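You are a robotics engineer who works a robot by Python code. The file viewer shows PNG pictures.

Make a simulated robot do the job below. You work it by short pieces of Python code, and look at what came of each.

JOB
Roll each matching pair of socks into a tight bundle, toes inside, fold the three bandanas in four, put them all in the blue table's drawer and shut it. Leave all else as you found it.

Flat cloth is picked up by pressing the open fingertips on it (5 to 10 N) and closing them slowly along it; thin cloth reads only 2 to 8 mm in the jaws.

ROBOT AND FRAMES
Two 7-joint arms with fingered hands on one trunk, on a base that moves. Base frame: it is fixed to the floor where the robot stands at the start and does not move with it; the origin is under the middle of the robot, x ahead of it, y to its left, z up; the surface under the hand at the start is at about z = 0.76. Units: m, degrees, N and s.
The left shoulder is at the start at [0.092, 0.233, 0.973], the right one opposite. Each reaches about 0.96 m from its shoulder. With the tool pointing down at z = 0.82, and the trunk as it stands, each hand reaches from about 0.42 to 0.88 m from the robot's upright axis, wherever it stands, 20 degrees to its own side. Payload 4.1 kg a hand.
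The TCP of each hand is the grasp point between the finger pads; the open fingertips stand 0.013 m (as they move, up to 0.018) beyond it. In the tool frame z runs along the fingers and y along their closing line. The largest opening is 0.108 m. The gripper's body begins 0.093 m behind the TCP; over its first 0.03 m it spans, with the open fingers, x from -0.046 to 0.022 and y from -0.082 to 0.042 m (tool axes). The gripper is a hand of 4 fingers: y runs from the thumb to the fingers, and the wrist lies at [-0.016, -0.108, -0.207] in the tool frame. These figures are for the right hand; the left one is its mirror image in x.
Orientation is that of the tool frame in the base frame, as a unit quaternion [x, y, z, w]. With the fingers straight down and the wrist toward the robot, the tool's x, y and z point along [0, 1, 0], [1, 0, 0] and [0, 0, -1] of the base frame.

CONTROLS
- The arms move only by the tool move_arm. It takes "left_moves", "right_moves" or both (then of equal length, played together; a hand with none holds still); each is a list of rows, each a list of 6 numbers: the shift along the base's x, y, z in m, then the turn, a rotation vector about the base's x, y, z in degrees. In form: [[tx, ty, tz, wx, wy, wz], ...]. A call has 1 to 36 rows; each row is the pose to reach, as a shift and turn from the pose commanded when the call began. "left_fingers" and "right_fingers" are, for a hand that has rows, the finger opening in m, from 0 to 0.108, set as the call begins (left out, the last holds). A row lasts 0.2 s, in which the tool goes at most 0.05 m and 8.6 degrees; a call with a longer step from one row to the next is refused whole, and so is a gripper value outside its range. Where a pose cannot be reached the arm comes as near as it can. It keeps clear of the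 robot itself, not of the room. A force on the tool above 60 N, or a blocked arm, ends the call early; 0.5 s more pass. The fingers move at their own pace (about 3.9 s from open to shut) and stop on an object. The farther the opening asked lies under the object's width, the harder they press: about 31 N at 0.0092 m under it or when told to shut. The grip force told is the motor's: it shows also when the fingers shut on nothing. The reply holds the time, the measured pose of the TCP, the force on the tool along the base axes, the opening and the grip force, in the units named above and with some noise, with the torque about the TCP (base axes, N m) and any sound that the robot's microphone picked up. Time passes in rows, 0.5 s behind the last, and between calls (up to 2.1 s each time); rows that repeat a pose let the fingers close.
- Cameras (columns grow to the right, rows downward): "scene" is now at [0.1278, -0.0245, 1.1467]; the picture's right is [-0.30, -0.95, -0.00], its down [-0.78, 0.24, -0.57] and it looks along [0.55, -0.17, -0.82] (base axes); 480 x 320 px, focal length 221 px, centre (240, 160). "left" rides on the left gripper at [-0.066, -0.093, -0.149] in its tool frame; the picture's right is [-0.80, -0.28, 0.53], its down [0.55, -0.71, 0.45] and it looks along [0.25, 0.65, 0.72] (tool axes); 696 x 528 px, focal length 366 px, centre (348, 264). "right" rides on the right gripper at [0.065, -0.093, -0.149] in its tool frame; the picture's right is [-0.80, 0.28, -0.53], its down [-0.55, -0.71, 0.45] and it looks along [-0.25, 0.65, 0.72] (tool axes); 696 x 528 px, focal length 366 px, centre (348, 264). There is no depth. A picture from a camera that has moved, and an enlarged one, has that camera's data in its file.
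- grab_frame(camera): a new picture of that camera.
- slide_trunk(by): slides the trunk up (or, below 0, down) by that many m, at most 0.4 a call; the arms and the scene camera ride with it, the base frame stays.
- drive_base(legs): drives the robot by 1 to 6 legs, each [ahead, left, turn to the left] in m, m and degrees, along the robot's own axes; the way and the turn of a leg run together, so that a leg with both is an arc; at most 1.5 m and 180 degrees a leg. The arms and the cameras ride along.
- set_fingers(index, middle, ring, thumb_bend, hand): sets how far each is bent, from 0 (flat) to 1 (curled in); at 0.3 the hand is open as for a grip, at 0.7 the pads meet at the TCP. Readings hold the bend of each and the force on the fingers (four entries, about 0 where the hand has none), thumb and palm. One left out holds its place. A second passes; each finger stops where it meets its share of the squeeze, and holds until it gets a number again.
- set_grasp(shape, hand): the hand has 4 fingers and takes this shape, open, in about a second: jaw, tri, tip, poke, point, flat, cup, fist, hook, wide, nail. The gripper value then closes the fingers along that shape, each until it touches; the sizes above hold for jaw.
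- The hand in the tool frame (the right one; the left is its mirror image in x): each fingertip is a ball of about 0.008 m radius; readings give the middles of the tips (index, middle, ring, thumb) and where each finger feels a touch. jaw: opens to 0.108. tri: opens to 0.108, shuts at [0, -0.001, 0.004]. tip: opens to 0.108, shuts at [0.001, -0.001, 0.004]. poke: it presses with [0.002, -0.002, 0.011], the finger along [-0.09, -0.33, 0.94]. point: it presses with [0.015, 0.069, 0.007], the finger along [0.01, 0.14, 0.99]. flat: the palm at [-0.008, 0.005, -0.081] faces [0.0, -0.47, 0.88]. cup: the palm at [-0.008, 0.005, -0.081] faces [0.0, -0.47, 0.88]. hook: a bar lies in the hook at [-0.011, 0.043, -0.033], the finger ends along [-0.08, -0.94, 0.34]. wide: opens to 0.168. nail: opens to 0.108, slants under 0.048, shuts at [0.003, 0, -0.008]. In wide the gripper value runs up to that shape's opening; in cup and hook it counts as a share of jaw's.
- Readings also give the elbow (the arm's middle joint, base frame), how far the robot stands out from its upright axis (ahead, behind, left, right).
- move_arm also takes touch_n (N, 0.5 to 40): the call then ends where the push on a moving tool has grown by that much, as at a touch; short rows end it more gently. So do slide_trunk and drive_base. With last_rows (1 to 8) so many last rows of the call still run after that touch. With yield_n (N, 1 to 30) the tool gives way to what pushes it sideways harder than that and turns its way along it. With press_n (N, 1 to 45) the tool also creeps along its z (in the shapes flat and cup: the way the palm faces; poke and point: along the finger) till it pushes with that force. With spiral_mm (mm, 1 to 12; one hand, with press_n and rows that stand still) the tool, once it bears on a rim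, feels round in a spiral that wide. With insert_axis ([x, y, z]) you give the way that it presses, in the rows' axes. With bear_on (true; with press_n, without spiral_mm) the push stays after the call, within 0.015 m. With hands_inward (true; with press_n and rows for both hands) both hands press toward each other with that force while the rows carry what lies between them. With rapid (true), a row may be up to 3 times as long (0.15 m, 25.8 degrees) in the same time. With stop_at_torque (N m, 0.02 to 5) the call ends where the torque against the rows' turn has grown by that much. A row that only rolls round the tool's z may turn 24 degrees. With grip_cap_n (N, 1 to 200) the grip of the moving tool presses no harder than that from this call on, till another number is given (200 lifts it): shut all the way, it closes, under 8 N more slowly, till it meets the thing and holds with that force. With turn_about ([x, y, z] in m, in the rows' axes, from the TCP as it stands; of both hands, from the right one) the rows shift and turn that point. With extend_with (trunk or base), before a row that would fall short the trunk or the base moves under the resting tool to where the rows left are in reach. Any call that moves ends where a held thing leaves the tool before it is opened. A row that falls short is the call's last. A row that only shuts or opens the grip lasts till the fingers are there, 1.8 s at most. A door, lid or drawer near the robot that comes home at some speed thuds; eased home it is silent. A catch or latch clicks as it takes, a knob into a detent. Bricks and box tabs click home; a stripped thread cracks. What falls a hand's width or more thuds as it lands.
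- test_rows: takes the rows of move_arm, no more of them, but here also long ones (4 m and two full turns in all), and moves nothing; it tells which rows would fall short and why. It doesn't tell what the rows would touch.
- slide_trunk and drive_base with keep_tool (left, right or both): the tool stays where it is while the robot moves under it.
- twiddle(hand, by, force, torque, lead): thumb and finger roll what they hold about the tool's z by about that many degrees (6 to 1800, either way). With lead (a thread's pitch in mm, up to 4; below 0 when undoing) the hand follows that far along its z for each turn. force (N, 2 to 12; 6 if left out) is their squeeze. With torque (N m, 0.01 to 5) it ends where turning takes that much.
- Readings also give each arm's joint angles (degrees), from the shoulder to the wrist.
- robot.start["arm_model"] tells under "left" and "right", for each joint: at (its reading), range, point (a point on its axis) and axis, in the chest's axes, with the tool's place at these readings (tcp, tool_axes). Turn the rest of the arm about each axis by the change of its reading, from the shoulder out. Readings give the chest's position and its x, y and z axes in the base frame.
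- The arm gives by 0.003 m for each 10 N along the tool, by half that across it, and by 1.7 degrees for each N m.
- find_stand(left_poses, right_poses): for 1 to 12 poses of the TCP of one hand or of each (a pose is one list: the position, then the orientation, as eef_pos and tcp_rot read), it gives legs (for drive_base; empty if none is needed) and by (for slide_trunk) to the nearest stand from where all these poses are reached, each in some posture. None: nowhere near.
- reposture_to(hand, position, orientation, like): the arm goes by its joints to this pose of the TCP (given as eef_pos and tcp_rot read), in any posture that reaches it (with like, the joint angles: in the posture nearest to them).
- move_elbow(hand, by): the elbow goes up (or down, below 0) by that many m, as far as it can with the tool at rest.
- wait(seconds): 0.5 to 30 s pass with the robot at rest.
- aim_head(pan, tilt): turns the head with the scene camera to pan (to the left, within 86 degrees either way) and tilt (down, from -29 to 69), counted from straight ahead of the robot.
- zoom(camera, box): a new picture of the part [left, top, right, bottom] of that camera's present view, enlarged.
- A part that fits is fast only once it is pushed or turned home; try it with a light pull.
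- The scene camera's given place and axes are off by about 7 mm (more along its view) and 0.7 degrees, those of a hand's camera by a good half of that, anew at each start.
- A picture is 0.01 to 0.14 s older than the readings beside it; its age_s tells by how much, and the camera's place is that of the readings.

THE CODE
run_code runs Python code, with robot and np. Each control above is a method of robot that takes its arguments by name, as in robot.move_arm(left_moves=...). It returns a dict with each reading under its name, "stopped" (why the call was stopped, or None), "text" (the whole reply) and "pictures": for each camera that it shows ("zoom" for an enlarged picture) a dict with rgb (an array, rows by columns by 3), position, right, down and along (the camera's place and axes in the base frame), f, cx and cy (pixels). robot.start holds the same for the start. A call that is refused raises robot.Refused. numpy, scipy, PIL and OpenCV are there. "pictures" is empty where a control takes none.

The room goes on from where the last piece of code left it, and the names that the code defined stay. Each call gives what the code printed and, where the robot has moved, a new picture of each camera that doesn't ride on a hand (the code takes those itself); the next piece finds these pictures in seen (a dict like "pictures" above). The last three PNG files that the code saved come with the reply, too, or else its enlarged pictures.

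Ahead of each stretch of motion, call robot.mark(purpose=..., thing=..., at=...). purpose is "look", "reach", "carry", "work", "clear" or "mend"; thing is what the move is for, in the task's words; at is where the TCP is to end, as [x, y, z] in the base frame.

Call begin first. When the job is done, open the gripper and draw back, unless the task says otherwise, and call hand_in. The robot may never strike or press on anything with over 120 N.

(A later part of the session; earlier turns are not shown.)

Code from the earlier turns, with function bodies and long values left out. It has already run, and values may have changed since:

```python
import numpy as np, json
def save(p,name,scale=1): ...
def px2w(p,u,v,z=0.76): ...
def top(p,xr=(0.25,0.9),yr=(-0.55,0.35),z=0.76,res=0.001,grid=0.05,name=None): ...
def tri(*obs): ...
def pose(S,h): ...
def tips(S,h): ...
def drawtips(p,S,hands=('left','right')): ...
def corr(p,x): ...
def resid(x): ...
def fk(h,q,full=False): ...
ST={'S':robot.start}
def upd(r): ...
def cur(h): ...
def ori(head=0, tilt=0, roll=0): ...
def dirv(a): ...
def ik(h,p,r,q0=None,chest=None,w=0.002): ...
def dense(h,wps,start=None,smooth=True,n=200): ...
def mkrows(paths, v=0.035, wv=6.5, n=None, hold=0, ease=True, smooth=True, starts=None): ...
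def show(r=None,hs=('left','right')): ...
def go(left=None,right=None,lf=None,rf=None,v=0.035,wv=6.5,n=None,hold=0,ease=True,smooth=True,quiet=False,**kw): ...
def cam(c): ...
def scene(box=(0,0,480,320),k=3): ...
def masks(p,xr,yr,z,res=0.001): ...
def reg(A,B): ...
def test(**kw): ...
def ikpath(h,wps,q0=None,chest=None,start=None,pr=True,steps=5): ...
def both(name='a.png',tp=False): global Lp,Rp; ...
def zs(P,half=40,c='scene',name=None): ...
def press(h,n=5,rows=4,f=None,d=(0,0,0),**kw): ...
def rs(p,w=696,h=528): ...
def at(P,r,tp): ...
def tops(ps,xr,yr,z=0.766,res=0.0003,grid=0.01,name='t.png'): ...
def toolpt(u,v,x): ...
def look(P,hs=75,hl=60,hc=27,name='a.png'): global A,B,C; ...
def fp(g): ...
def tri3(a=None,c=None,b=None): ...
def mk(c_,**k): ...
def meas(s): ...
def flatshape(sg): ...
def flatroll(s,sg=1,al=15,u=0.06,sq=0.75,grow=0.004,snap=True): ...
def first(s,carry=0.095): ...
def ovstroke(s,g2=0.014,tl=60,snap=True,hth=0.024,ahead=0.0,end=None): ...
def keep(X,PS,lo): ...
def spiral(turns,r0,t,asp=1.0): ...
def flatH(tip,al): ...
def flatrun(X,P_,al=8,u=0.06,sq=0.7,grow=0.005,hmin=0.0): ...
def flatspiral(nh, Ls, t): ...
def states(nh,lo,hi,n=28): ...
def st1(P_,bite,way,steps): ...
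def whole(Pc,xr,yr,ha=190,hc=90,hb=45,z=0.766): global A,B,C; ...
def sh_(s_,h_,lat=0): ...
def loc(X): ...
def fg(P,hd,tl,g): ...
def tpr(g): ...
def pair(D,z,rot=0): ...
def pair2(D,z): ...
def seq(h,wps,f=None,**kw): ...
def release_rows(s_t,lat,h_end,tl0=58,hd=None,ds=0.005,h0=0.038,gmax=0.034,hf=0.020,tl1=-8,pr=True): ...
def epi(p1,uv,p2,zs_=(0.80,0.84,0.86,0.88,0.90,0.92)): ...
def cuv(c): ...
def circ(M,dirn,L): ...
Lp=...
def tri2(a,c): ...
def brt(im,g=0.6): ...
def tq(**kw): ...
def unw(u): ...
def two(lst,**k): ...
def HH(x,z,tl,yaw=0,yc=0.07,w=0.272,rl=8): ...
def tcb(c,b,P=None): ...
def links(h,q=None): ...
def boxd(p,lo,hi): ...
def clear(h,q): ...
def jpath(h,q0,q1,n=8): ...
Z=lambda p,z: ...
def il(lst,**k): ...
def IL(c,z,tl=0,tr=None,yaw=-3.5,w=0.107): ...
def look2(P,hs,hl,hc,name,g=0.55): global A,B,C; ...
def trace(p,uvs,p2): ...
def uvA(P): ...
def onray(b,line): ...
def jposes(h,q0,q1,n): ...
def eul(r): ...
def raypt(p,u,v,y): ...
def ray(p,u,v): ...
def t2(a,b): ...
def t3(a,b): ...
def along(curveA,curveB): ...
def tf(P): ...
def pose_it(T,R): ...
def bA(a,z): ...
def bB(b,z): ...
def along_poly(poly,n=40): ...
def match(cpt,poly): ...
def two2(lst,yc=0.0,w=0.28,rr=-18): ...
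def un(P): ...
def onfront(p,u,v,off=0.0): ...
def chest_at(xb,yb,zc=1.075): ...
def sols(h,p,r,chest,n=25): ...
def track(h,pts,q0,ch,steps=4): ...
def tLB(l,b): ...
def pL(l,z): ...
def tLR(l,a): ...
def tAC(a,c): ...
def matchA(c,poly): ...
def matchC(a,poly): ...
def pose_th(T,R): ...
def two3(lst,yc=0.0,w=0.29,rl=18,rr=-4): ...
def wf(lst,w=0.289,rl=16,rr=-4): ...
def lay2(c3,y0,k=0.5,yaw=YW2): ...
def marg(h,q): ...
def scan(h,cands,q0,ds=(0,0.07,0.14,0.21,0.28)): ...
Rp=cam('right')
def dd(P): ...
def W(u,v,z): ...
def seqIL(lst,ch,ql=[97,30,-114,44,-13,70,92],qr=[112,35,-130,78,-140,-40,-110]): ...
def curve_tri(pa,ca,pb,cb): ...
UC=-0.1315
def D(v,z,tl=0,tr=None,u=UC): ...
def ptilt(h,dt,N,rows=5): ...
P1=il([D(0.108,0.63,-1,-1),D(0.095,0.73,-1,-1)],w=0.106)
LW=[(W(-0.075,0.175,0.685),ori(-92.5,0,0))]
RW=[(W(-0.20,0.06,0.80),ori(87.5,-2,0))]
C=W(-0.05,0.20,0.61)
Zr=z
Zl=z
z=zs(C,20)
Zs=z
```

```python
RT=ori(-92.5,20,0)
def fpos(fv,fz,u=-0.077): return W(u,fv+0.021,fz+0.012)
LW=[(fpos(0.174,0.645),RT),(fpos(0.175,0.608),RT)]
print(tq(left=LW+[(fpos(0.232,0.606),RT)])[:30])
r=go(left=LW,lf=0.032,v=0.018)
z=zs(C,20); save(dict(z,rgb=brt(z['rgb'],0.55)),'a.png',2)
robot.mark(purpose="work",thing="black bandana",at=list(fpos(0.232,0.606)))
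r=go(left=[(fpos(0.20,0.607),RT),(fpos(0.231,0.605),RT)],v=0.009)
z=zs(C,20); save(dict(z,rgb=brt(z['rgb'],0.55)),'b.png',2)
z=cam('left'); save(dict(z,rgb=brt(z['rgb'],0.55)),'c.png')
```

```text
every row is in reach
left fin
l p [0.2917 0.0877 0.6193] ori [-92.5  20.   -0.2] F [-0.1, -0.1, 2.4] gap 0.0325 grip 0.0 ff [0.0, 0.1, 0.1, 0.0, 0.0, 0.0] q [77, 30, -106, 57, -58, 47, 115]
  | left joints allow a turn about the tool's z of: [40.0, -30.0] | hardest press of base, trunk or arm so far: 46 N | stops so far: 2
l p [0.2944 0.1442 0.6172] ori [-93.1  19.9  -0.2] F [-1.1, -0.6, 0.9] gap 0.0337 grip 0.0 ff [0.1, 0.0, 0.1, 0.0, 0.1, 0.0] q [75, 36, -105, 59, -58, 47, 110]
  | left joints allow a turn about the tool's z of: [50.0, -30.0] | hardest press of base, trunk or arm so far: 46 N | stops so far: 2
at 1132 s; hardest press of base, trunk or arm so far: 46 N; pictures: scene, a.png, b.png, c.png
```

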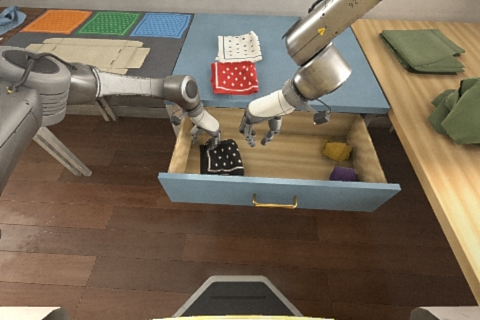

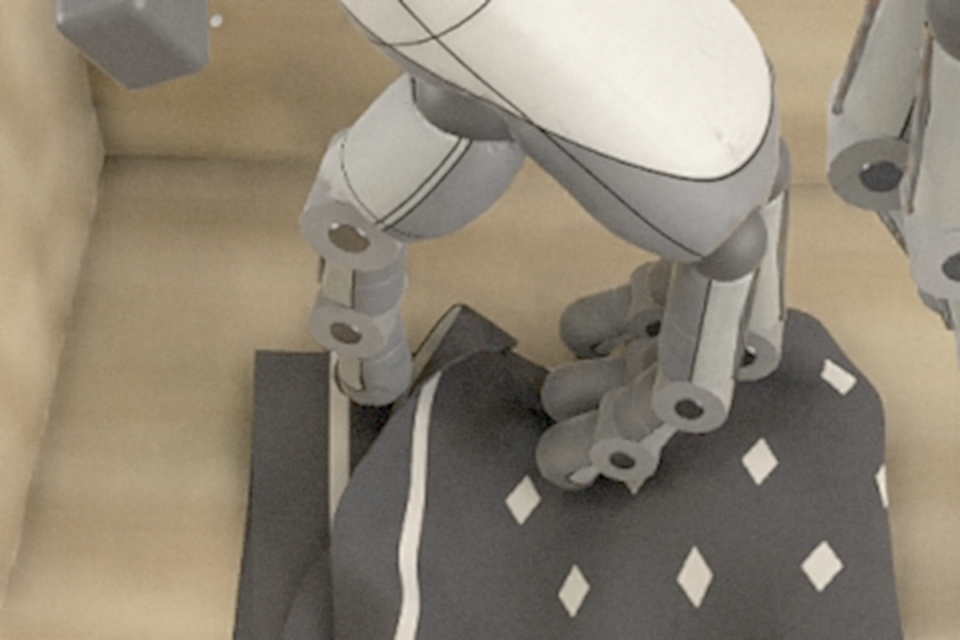

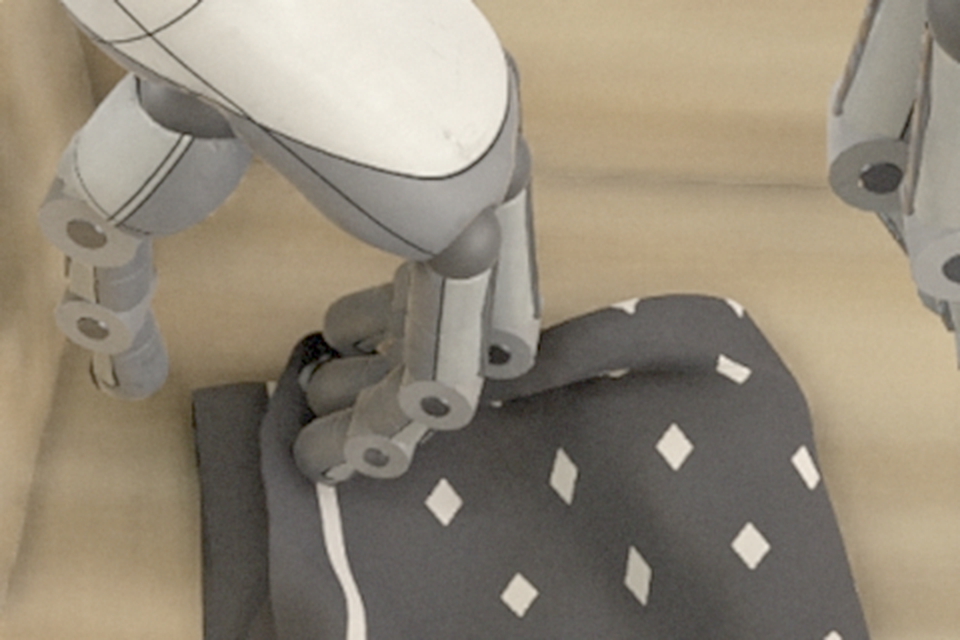

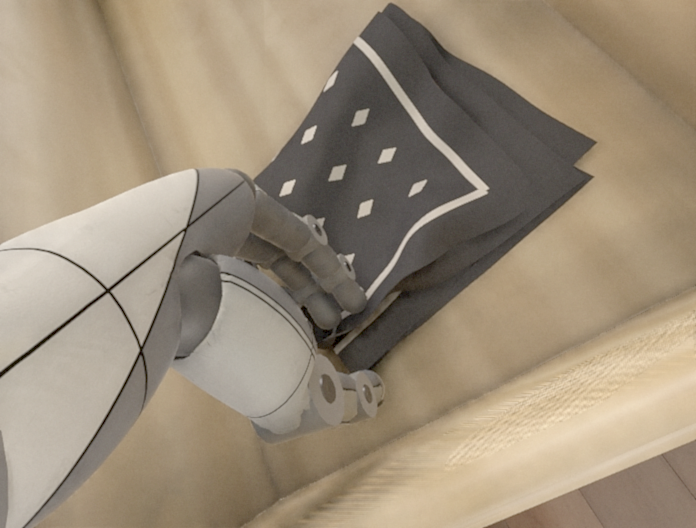

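```python
RT2=ori(-92.5,27,0)
LW=[(W(-0.075,0.243+0.0195,0.604+0.0145),RT2),(W(-0.076,0.247+0.0195,0.612+0.0145),RT2),(W(-0.078,0.24,0.68),ori(-92.5,18,0)),(W(-0.08,0.19,0.72),ori(-92.5,8,0))]
print(tq(left=LW)[:30])
r=go(left=LW,v=0.014)
z=zs(W(-0.11,0.18,0.60),26); Zs=z; save(dict(z,rgb=brt(z['rgb'],0.55)),'a.png',2)
z=cam('left'); Zl=z; save(dict(z,rgb=brt(z['rgb'],0.55)),'b.png')
```

```text
every row is in reach
left fin
l p [0.2883 0.0819 0.7204] ori [-92.    8.    0.3] F [0.1, 1.7, 0.2] gap 0.0337 grip 0.0 ff [0.1, 0.0, 0.0, 0.1, 0.0, 0.1] q [79, 41, -97, 70, -53, 47, 113]
  | left joints allow a turn about the tool's z of: [190.0, -40.0] | hardest press of base, trunk or arm so far: 46 N | stops so far: 2
at 1135 s; hardest press of base, trunk or arm so far: 46 N; pictures: scene, a.png, b.png
```

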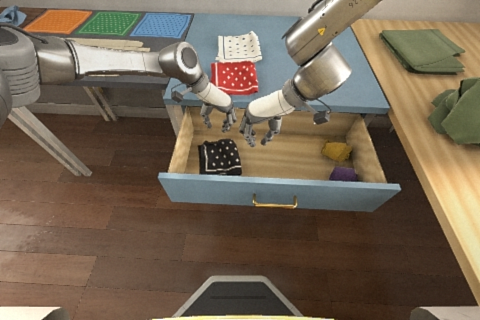

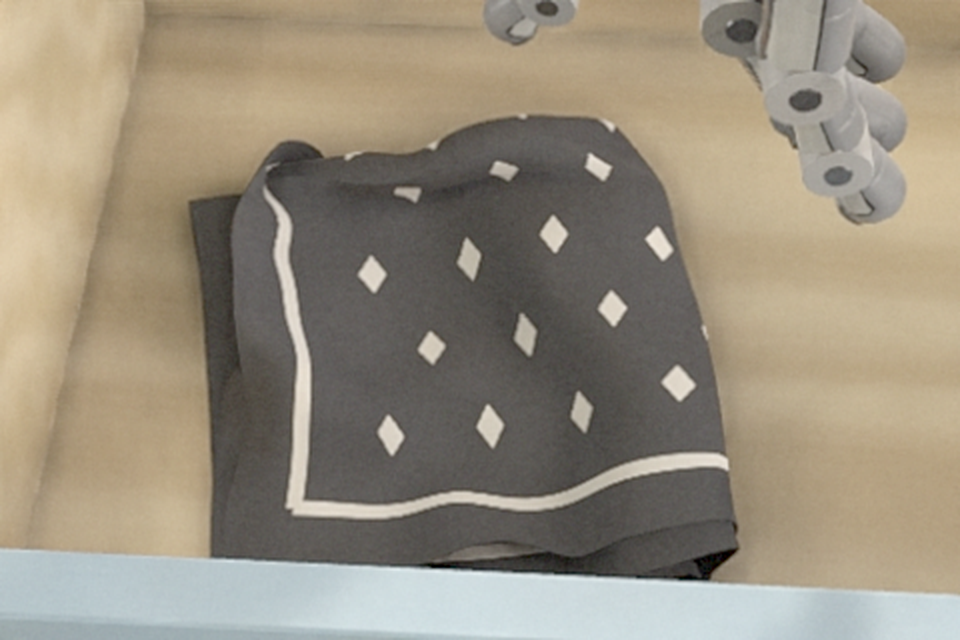

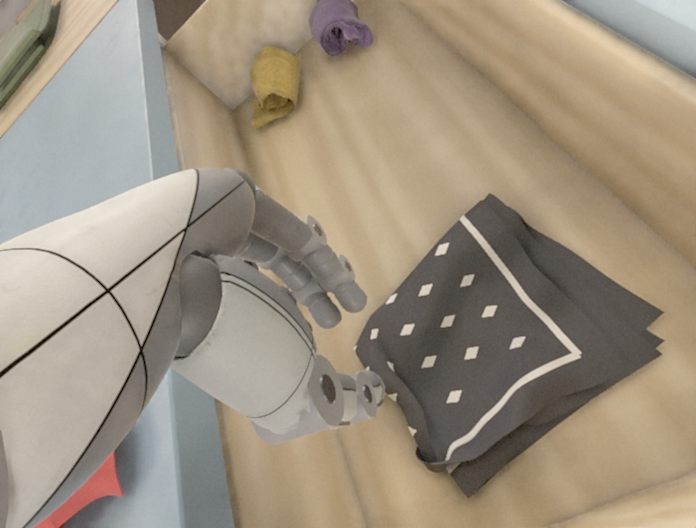

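```python
for n,uv in (('spine front',(492,194)),('spine back',(357,348)),('c4',(663,313)),('c3',(664,340)),('c2',(662,354)),('stripe corner',(578,353)),('bottom back corner',(470,497))):
    print(n,dd(px2w(Zl,*uv,0.59)))
print('curl',dd(tri((Zl,416,455),(Zs,318/2,152/2))[0]),dd(tri((Zl,432,470),(Zs,283/2,145/2))[0]),'bottom',dd(tri((Zl,470,497),(Zs,191/2,201/2))[0]))
for n,o in (('a',[(Zl,442,248),(Zs,678/2,383/2)]),('b',[(Zl,392,298),(Zs,658/2,243/2)]),('c',[(Zl,408,329),(Zs,553/2,234/2)]),('d',[(Zl,429,361),(Zs,469/2,259/2)]),('e',[(Zl,454,396),(Zs,372/2,273/2)]),('f',[(Zl,426,290),(Zs,612/2,308/2)])):
    X=tri(*o); print(n,dd(X[0]),X[1])
# red pick plan
print('PICK red'); seqIL([((0.475,-0.03),0.85,0,0,0),((0.475,-0.03),0.775,-1,-1,0),((0.475,-0.03),0.955,0,0,0)],chest_at(-0.15,-0.01,1.075),ql=ST['S']['left_joint angles'],qr=ST['S']['right_joint angles'])
```

```text
spine front [-0.1973  0.0883  0.59  ]
spine back [-0.0293  0.1438  0.59  ]
c4 [-0.2283  0.2281  0.59  ]
c3 [-0.2182  0.2416  0.59  ]
c2 [-0.212   0.2478  0.59  ]
stripe corner [-0.1741  0.2267  0.59  ]
bottom back corner [-0.0641  0.2749  0.59  ]
curl [-0.041   0.2389  0.5907] [-0.0503  0.2498  0.6029] bottom [-0.0654  0.275   0.5939]
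a [-0.1389  0.1187  0.614 ] [0.0002, 0.0002]
b [-0.082   0.1281  0.6055] [0.0, 0.0]
c [-0.0832  0.1598  0.609 ] [0.0002, 0.0002]
d [-0.0834  0.1859  0.5952] [0.0005, 0.0005]
e [-0.087   0.2157  0.5904] [0.0006, 0.0006]
f [-0.1106  0.1401  0.61  ] [0.0, 0.0]
PICK red
 left
    [ 0.528 -0.03   0.85 ] [ 86  36 -91  64 -45  52 117] err 0.000 0.0 elb [0.32 0.32 1.1 ] wr [0.54 0.08 1.06]
    [ 0.528 -0.03   0.775] [ 81  33 -92  60 -46  49 113] err 0.000 0.0 elb [0.32 0.31 1.06] wr [0.54 0.08 0.98]
    [ 0.528 -0.03   0.955] [ 94  39 -89  63 -42  60 121] err 0.000 0.0 elb [0.31 0.32 1.16] wr [0.54 0.08 1.16]
 right
    [ 0.422 -0.03   0.85 ] [ 126   30 -140   95 -149  -31 -103] err 0.000 0.0 elb [ 0.26 -0.24  1.32] wr [ 0.44 -0.14  1.06]
    [ 0.422 -0.03   0.775] [ 116   29 -137   92 -149  -26 -109] err 0.000 0.0 elb [ 0.29 -0.25  1.26] wr [ 0.44 -0.15  0.98]
    [ 0.422 -0.03   0.955] [ 138   32 -143   94 -150  -40  -94] err 0.000 0.0 elb [ 0.21 -0.23  1.39] wr [ 0.44 -0.14  1.16]
at 1135 s; hardest press of base, trunk or arm so far: 46 N; pictures: none, as the robot has not moved
```

```python
Sred=zs((0.55,0.03,0.77),34)
robot.mark(purpose="reach",thing="red bandana",at=[0.42,-0.03,0.78])
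a=IL((0.265,-0.04),0.87,0,-2,0)
LW=[(np.array([0.288,0.05,0.80]),ori(-91,4,0)),a[0]]; RW=[(np.array([0.18,-0.042,0.84]),ori(89,-2,0)),a[1]]
t=tq(left=LW,right=RW); print(t[:30])
r=go(left=LW,right=RW,lf=0.06,rf=0.06,v=0.04,quiet=True)
r=upd(robot.drive_base(legs=[[0.207,-0.02,0]])); show(r); print(r['robot x, y, heading'],r['stopped'])
both('a.png')
Sz=zs((0.47,0.02,0.77),40,name='b.png')
tops([Lp,Rp,Sz,Sred],(0.36,0.60),(-0.09,0.13),z=0.772,res=0.00045,grid=0.02,name='c.png')
```

```text
every row is in reach
left fin
l p [ 0.5265 -0.0596  0.8688] ori [-90.1  -0.9  -0.3] F [-0.5, 0.0, 1.8] gap 0.0575 grip 0.1 ff [0.1, 0.1, 0.0, 0.0, 0.1, 0.1] q [90, 34, -92, 63, -43, 52, 119]
r p [ 0.42   -0.0603  0.8693] ori [90.1 -3.1  0.2] F [-1.0, 3.4, -0.7] gap 0.0568 grip 0.0 ff [0.0, 0.1, 0.0, 0.0, 0.0, 0.1] q [128, 34, -142, 97, -148, -34, -106]
  | hardest press of base, trunk or arm so far: 46 N | stops so far: 2
[-0.1488, -0.0112, 0.1] None
at 1139 s; hardest press of base, trunk or arm so far: 46 N; pictures: scene, a.png, b.png, c.png
```

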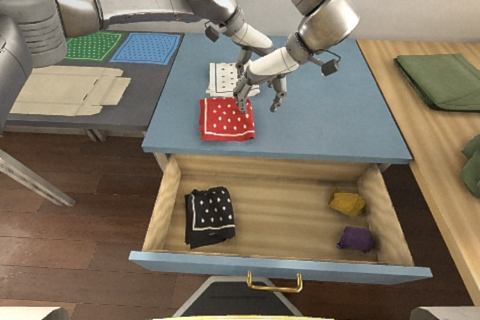

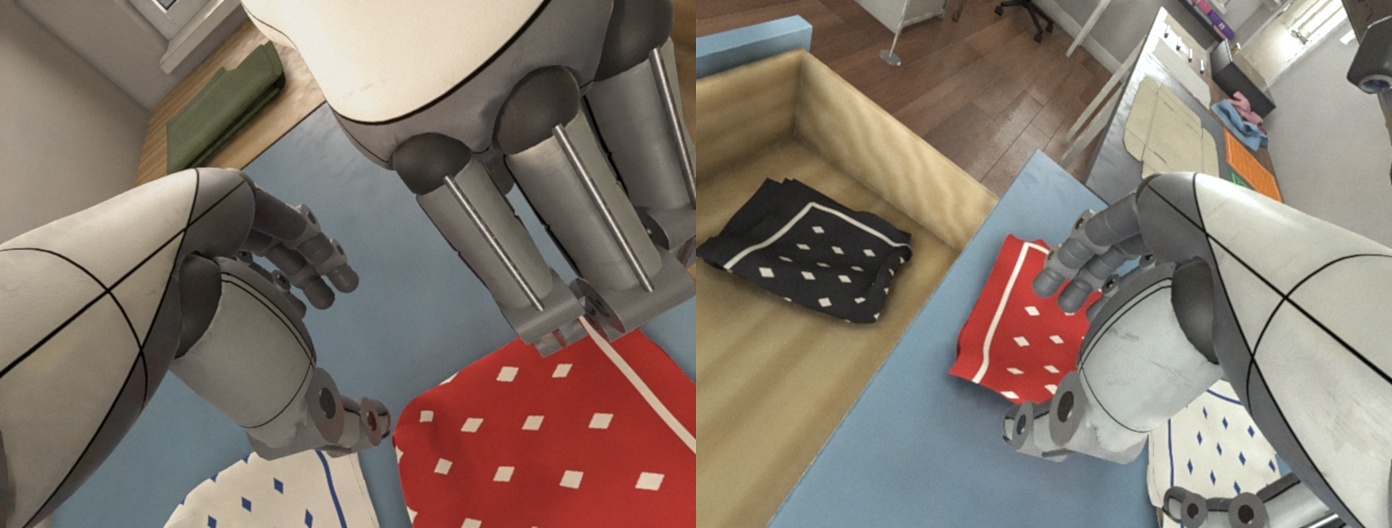

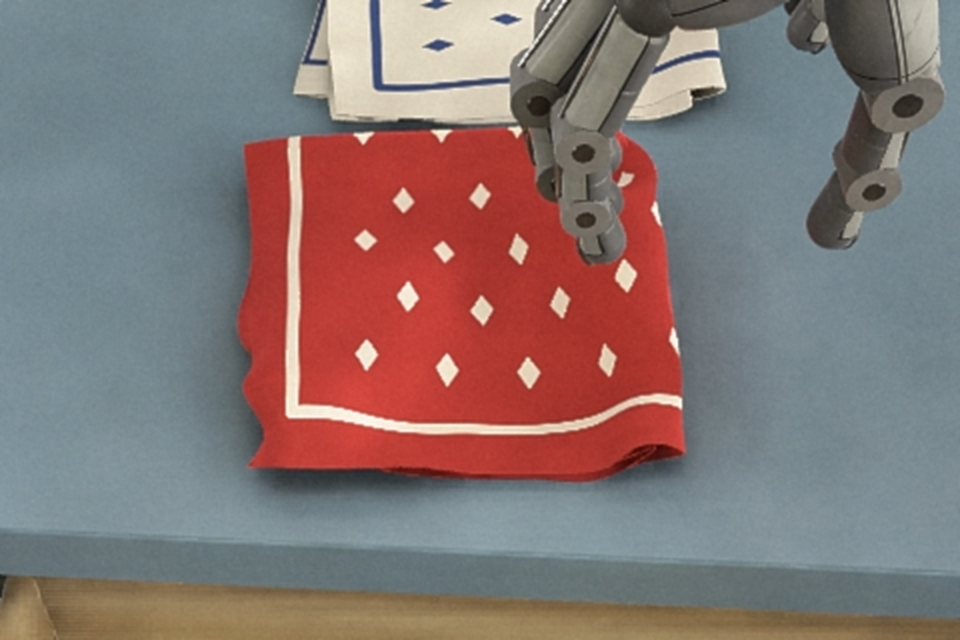

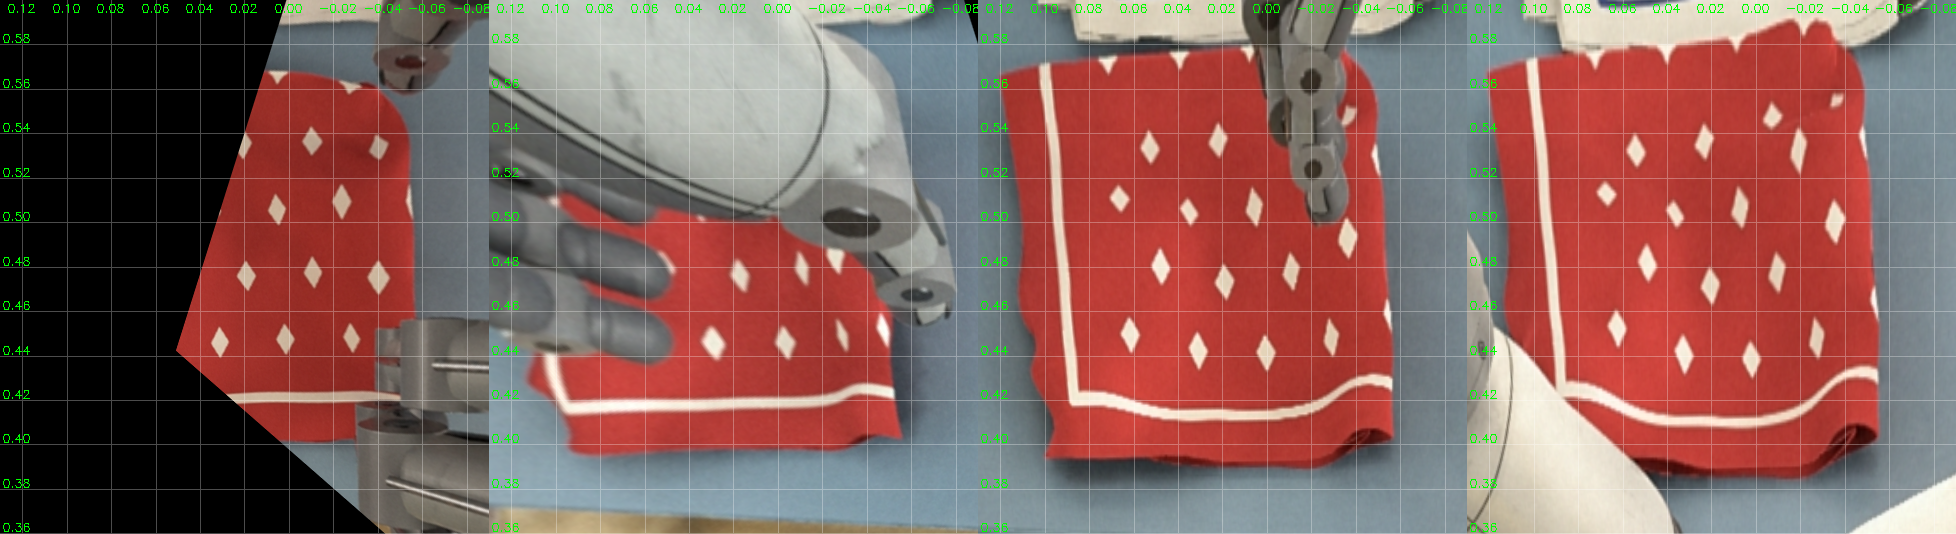

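```python
rc=(0.4765,-0.0305); RYW=2.5
a=IL(rc,0.80,-1.4,-0.3,RYW); b=IL(rc,0.779,-1.4,-0.3,RYW)
r=go(left=[a[0],b[0]],right=[a[1],b[1]],v=0.022,quiet=True)
r=go(left=[(Z(b[0][0],0.7728),b[0][1])],right=[(Z(b[1][0],0.7732),b[1][1])],n=3,hold=2)
print(np.round(tips(ST['S'],'left'),3),np.round(tips(ST['S'],'right'),3))
zs((0.45,-0.01,0.775),28,name='a.png'); both('b.png')
```

```text
l p [ 0.5296 -0.0288  0.7734] ori [-87.8   0.2  -0.1] F [-0.6, 0.2, 2.8] gap 0.058 grip 0.1 ff [0.0, 0.0, 0.0, 0.0, 0.0, 0.1] q [82, 34, -94, 62, -46, 47, 115]
r p [ 0.4227 -0.0327  0.7748] ori [92.5 -1.5 -0.1] F [-0.6, 3.1, 3.5] gap 0.0596 grip 0.2 ff [0.0, 0.1, 0.1, 0.0, 0.0, 0.0] q [117, 28, -138, 91, -149, -28, -110]
  | left joints allow a turn about the tool's z of: [50.0, -50.0] | right joints allow a turn about the tool's z of: [180.0, -60.0] | hardest press of base, trunk or arm so far: 46 N | stops so far: 2
[[ 0.523 -0.066  0.769]
 [ 0.541 -0.067  0.77 ]
 [ 0.559 -0.065  0.773]
 [ 0.533  0.009  0.77 ]] [[ 0.413  0.004  0.771]
 [ 0.431  0.006  0.773]
 [ 0.448  0.007  0.775]
 [ 0.428 -0.069  0.77 ]]
at 1142 s; hardest press of base, trunk or arm so far: 46 N; pictures: scene, a.png, b.png
```

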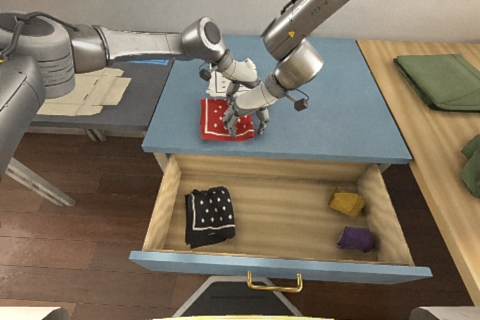

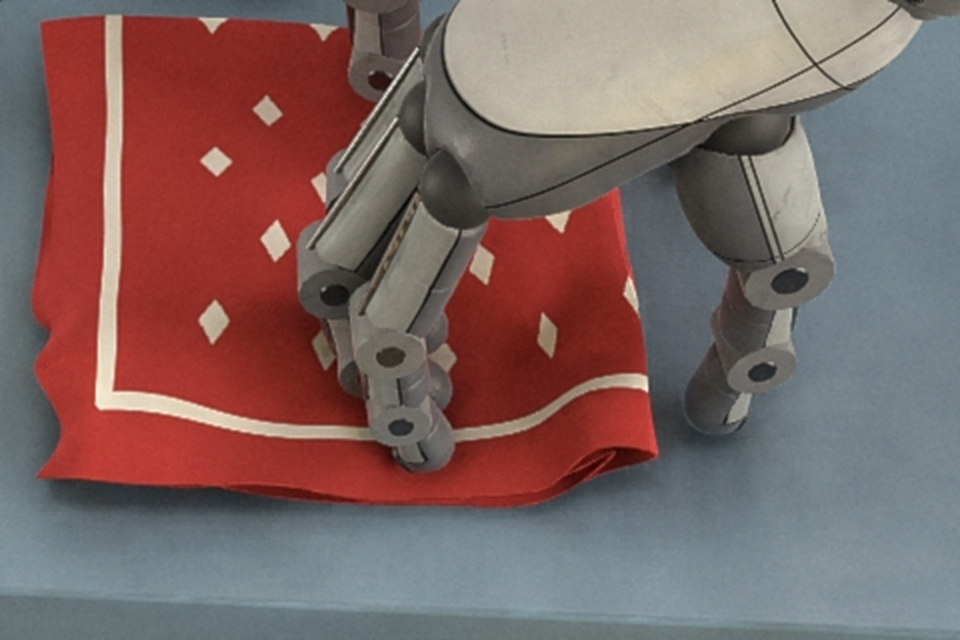

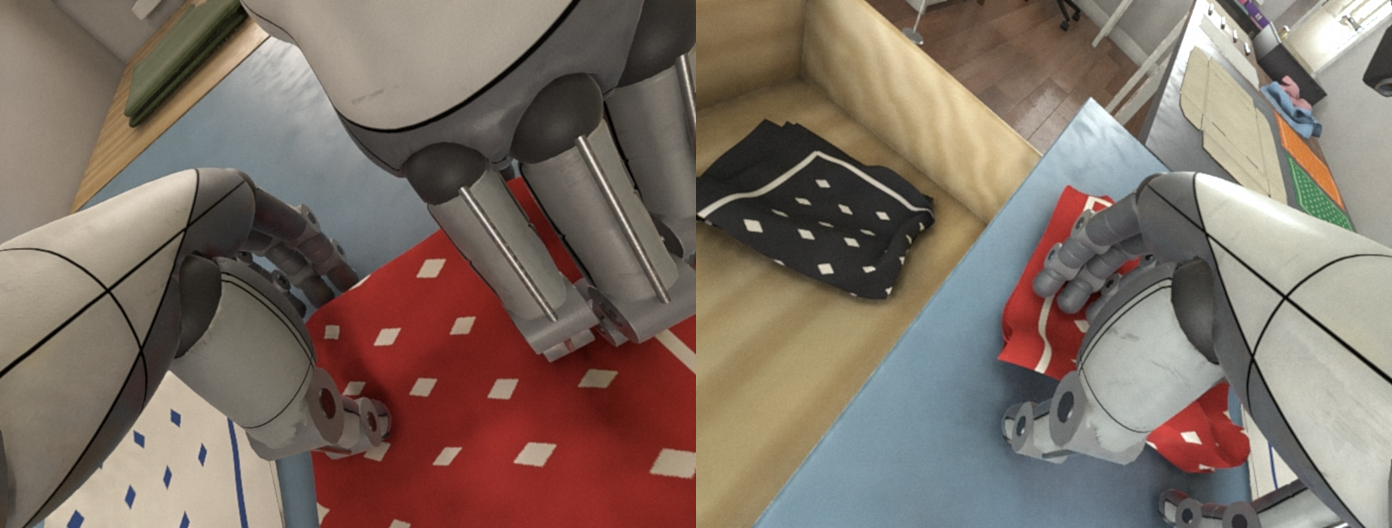

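```python
robot.mark(purpose="work",thing="red bandana",at=[0.422,-0.006,0.774])
dv=np.array([-np.sin(np.radians(RYW)),np.cos(np.radians(RYW)),0])
def asym(total,dz=-0.0007,n=13,rate=0.00277): return [list(dv*min(total,rate*(i+1.5))+np.array([0,0,dz]))+[0,0,0] for i in range(n)]
r=upd(robot.move_arm(left_moves=asym(0.025),right_moves=asym(0.026),left_fingers=0.0,right_fingers=0.0,grip_cap_n=15)); show(r)
print(r['left_fingertips'],r['right_fingertips'])
zs((0.44,0.0,0.78),28,name='a.png'); both('b.png'); zs((0.41,-0.01,0.775),80,c='right',name='c.png')
```

```text
l p [ 0.5284 -0.0042  0.7747] ori [-87.9   0.1  -0.2] F [-1.1, -0.1, 6.4] gap 0.0 grip 15.0 ff [0.1, 0.0, 0.0, 0.0, 0.0, 0.0] q [81, 37, -94, 64, -46, 48, 114]
r p [ 0.4224 -0.007   0.776 ] ori [92.5 -1.4 -0.1] F [0.6, -0.5, 8.4] gap 0.0 grip 15.1 ff [0.0, 0.1, 0.1, 0.1, 0.0, 0.1] q [118, 25, -137, 90, -148, -27, -108]
  | left joints allow a turn about the tool's z of: [50.0, -50.0] | right joints allow a turn about the tool's z of: [180.0, -70.0] | hardest press of base, trunk or arm so far: 46 N | stops so far: 2
[[-0.0102, 0.0059, 0.0051], [0.0089, 0.006, 0.0052], [0.0285, 0.0006, 0.0012], [-0.0001, -0.0108, 0.0036]] [[0.008, 0.005, 0.0037], [-0.0097, 0.0054, 0.0052], [-0.0287, 0.0008, 0.0008], [0.0012, -0.0112, 0.0032]]
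at 1145 s; hardest press of base, trunk or arm so far: 46 N; pictures: scene, a.png, b.png, c.png
```

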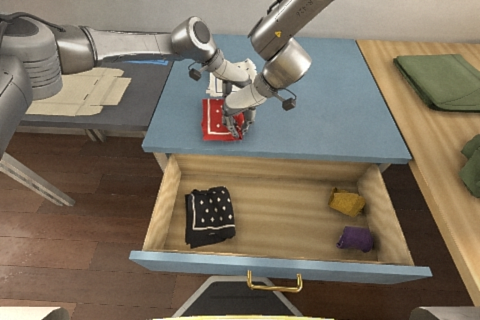

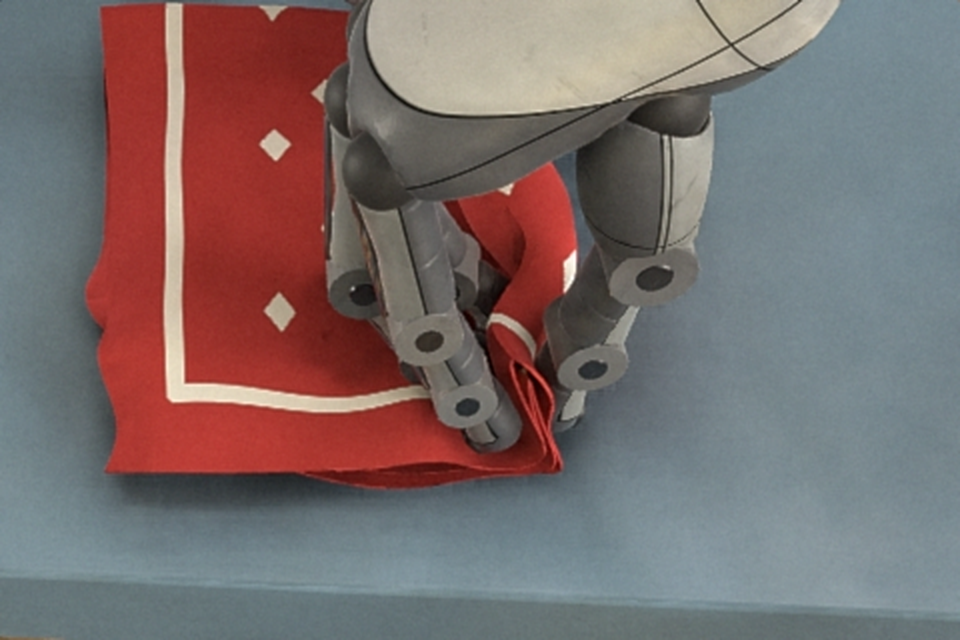

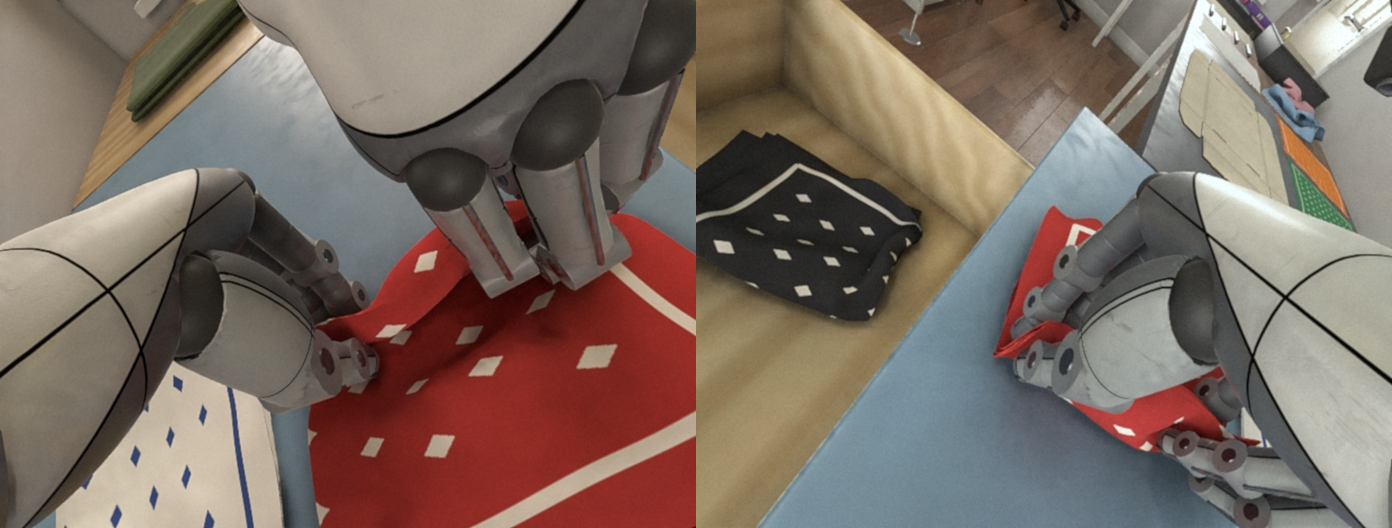

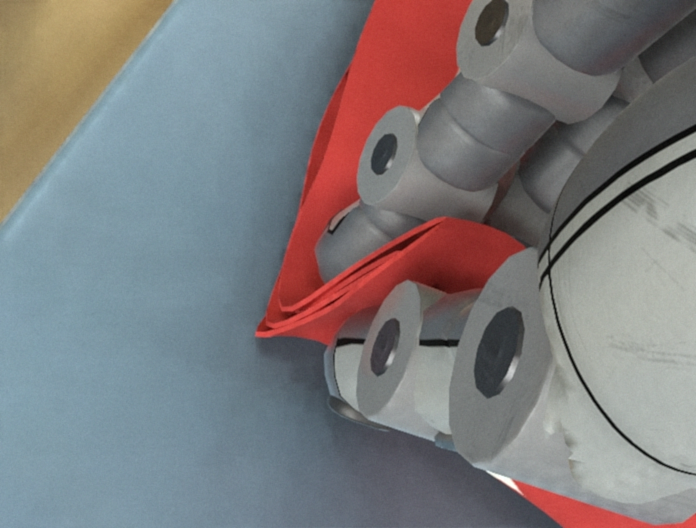

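```python
robot.mark(purpose="carry",thing="red bandana",at=list(W(UC-0.053,-0.02,0.615)))
P1=il([((0.4754,-0.005),0.795,-1,-0.3,2.5),((0.472,0.012),0.86,0,0,1),((0.465,0.02),0.925,0,0,-2.5)],w=0.106); print(tq(**P1)[:30])
r=go(**P1,v=0.022)
zs((0.45,0.02,0.86),40,name='a.png'); both('b.png')
```

```text
every row is in reach
left fin
l p [0.5183 0.018  0.9225] ori [-92.1  -1.    0.5] F [-0.7, 1.4, 0.7] gap 0.0 grip 15.1 ff [0.1, 0.0, 0.0, 0.0, 0.0, 0.1] q [91, 45, -90, 70, -43, 58, 116]
r p [0.4113 0.0227 0.9222] ori [87.5 -0.7  0.2] F [0.0, 2.0, -1.1] gap 0.0 grip 15.2 ff [0.0, 0.1, 0.0, 0.0, 0.0, 0.0] q [137, 26, -140, 95, -145, -33, -93]
  | left joints allow a turn about the tool's z of: [70.0, -40.0] | right joints allow a turn about the tool's z of: [50.0, -70.0] | hardest press of base, trunk or arm so far: 46 N | stops so far: 2
at 1149 s; hardest press of base, trunk or arm so far: 46 N; pictures: scene, a.png, b.png
```

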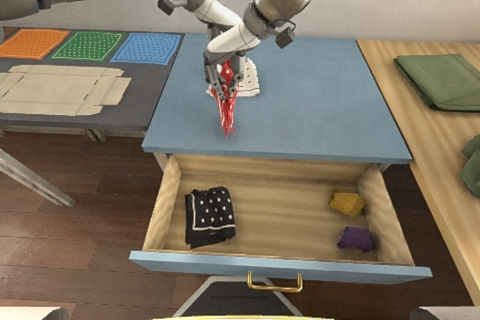

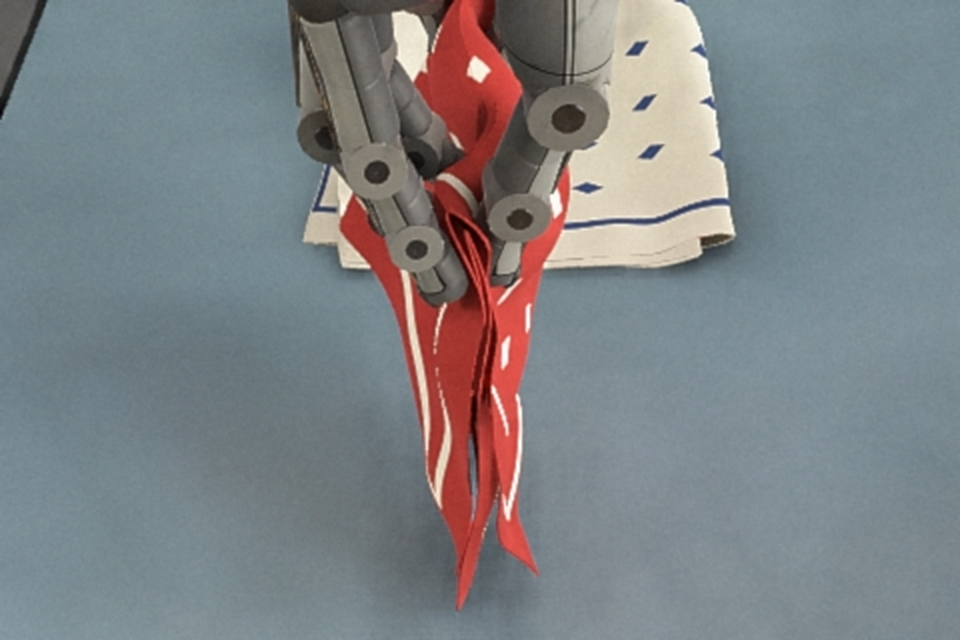

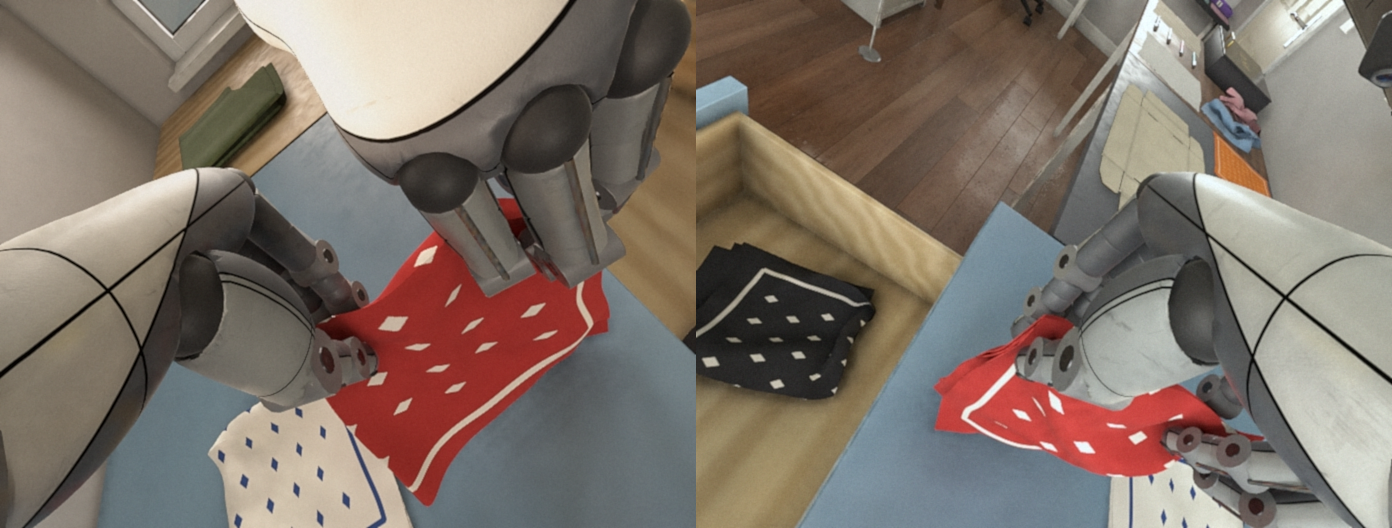

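```python
r=upd(robot.drive_base(legs=[[-0.215,-0.025,0]])); print(r['robot x, y, heading'],r['stopped'])
c_=(cur('left')[0]+cur('right')[0])/2; print(dd(c_))
UC=-0.13
def D(v,z,tl=0,tr=None,u=None): return (W(UC if u is None else u,v,0)[:2],z,tl,tr,-2.5)
v0=0.114
PATH=[D(v0+0.004,0.85),D(v0+0.006,0.77),D(v0,0.728)]
LAY=[D(v0-0.012,0.712,-2,-2),D(v0-0.042,0.692,-5,-5),D(v0-0.08,0.663,-9,-9),D(v0-0.115,0.634,-12,-12),D(v0-0.133,0.617,-14,-14)]
P1=il(PATH+LAY,w=0.106); _=ikpath('left',P1['left']); _=ikpath('right',P1['right']); t=tq(**P1); print(t[:100])
if t.startswith('every'):
    r=go(**il(PATH,w=0.106),v=0.03)
    zs(W(UC,v0-0.02,0.65),40,name='a.png'); both('b.png')
```

```text
[-0.3573, -0.0344, 0.2] None
[-0.1118  0.1013  0.922 ]
l [0.2882 0.0102 0.85  ] [-92.  -1.   0.] [ 85  46 -91  73 -45  53 113] err 0.000 0.0 elb [0.08 0.36 1.11]
l [0.2883 0.0122 0.77  ] [-92.  -1.   0.] [ 78  43 -92  70 -46  49 108] err 0.000 0.0 elb [0.08 0.35 1.06]
l [0.288  0.0063 0.728 ] [-92.  -1.   0.] [ 75  40 -92  67 -46  47 106] err 0.000 0.0 elb [0.08 0.34 1.03]
l [ 0.2875 -0.0057  0.712 ] [-92.   1.   0.] [ 75  37 -94  65 -48  46 107] err 0.000 0.0 elb [0.09 0.33 1.03]
l [ 0.2862 -0.0357  0.692 ] [-92.   4.   0.] [ 77  32 -97  62 -49  45 110] err 0.000 0.0 elb [0.1  0.29 1.02]
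l [ 0.2846 -0.0737  0.663 ] [-92.   8.   0.] [  78   24 -100   55  -51   45  114] err 0.000 0.0 elb [0.11 0.24 1.01]
l [ 0.283  -0.1086  0.634 ] [-92.  11.  -0.] [  77   16 -102   46  -51   45  115] err 0.000 0.0 elb [0.1  0.19 0.99]
l [ 0.2822 -0.1266  0.617 ] [-92.  13.   0.] [  77   11 -104   40  -51   47  115] err 0.000 0.0 elb [0.1  0.16 0.98]
r [0.1823 0.0149 0.85  ] [87. -1.  0.] [ 129   23 -136   96 -143  -24  -99] err 0.000 0.0 elb [ 0.04 -0.21  1.33]
r [0.1824 0.0169 0.77  ] [87. -1.  0.] [ 119   21 -134   93 -144  -18 -105] err 0.000 0.0 elb [ 0.08 -0.22  1.27]
r [0.1821 0.0109 0.728 ] [87. -1.  0.] [ 113   21 -133   91 -145  -16 -108] err 0.000 0.0 elb [ 0.09 -0.23  1.23]
r [ 0.1816 -0.0011  0.712 ] [88. -3.  0.] [ 109   24 -131   91 -146  -15 -111] err 0.000 0.0 elb [ 0.1  -0.25  1.21]
r [ 0.1803 -0.0311  0.692 ] [88. -6.  0.] [ 103   29 -129   92 -147  -15 -117] err 0.000 0.0 elb [ 0.11 -0.3   1.18]
r [ 0.1787 -0.0691  0.663 ] [ 88. -10.  -0.] [  95   36 -126   91 -150  -18 -124] err 0.000 0.0 elb [ 0.1  -0.36  1.14]
r [ 0.1771 -0.104   0.634 ] [ 88. -13.   0.] [  88   40 -124   89 -152  -22 -128] err 0.000 0.0 elb [ 0.09 -0.39  1.11]
r [ 0.1763 -0.122   0.617 ] [ 88. -15.   0.] [  84   42 -123   86 -154  -25 -131] err 0.000 0.0 elb [ 0.09 -0.41  1.08]
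every row is in reach
left fingertips at the last pose, as now bent (base frame): [[0.272, -0.131, 0
l p [0.2874 0.0061 0.7283] ori [-92.6  -1.1   0. ] F [-0.6, 1.1, 1.8] gap 0.0 grip 14.8 ff [0.1, 0.0, 0.0, 0.0, 0.0, 0.0] q [75, 40, -92, 68, -47, 47, 106]
r p [0.1818 0.0111 0.7282] ori [87.6 -1.  -0.1] F [-0.8, 1.1, -0.6] gap 0.0 grip 15.2 ff [0.1, 0.0, 0.0, 0.0, 0.1, 0.1] q [113, 21, -132, 92, -145, -15, -108]
  | left joints allow a turn about the tool's z of: [160.0, -50.0] | right joints allow a turn about the tool's z of: [170.0, -70.0] | hardest press of base, trunk or arm so far: 46 N | stops so far: 2
at 1154 s; hardest press of base, trunk or arm so far: 46 N; pictures: scene, a.png, b.png
```

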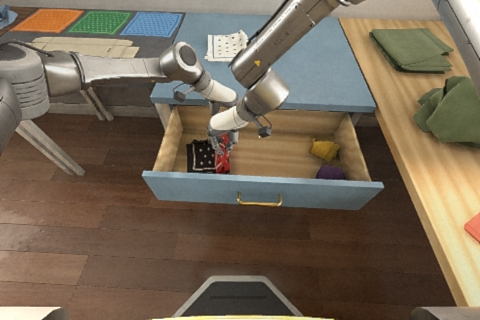

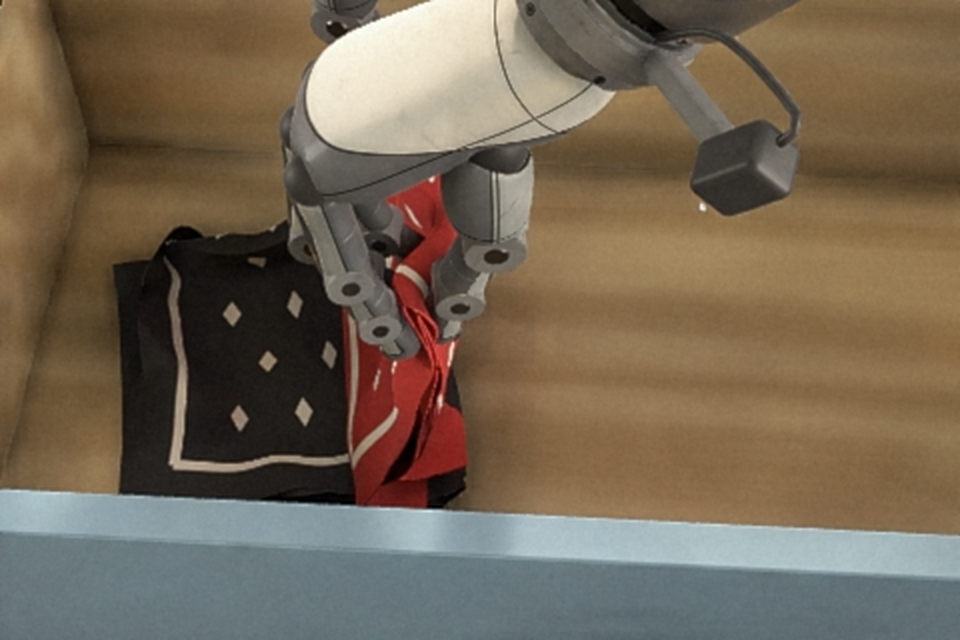

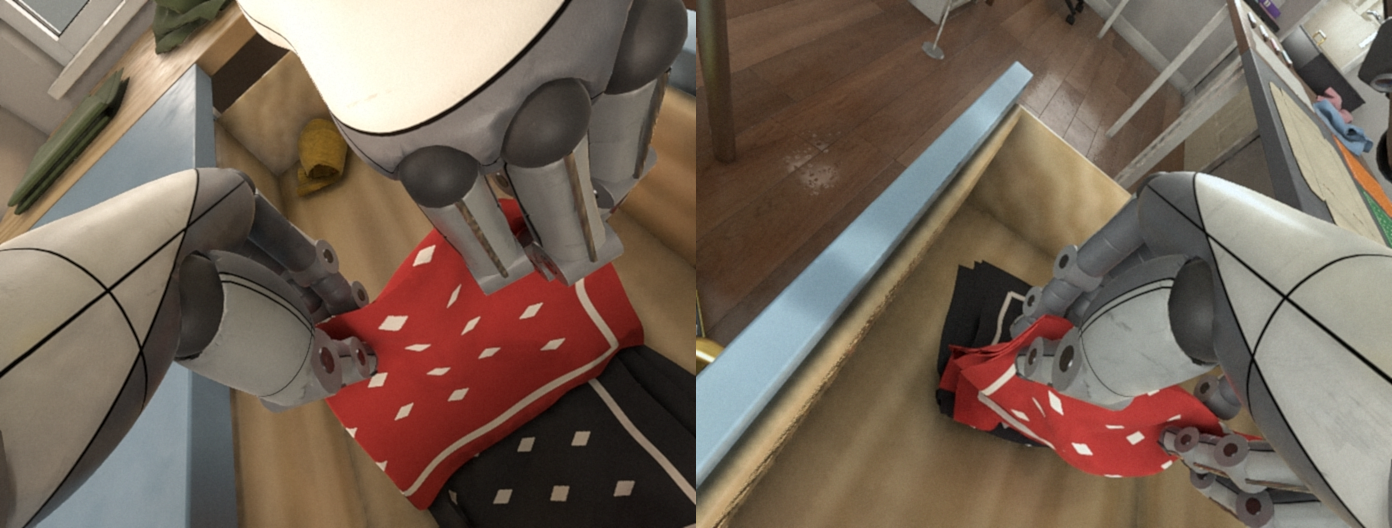

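```python
r=go(**il([D(0.095,0.735,-1,-1),D(0.068,0.728,-2,-2),D(0.052,0.714,-3,-3)],w=0.106),v=0.016)
zs(W(UC,0.06,0.64),32,name='a.png'); both('b.png')
zs(W(-0.19,0.07,0.61),110,c='right',name='c.png')
```

```text
l p [ 0.2855 -0.0554  0.714 ] ori [-92.6   2.1   0.3] F [0.1, 0.8, 0.7] gap 0.0 grip 15.6 ff [0.0, 0.1, 0.0, 0.0, 0.0, 0.1] q [78, 32, -95, 64, -49, 44, 112]
r p [ 0.18   -0.0513  0.714 ] ori [87.5 -3.7 -0. ] F [-0.2, 1.9, -0.5] gap 0.0 grip 15.0 ff [0.0, 0.0, 0.1, 0.0, 0.1, 0.1] q [108, 31, -132, 96, -148, -16, -115]
  | left joints allow a turn about the tool's z of: [60.0, -50.0] | right joints allow a turn about the tool's z of: [170.0, -70.0] | hardest press of base, trunk or arm so far: 46 N | stops so far: 2
at 1156 s; hardest press of base, trunk or arm so far: 46 N; pictures: scene, a.png, b.png, c.png
```

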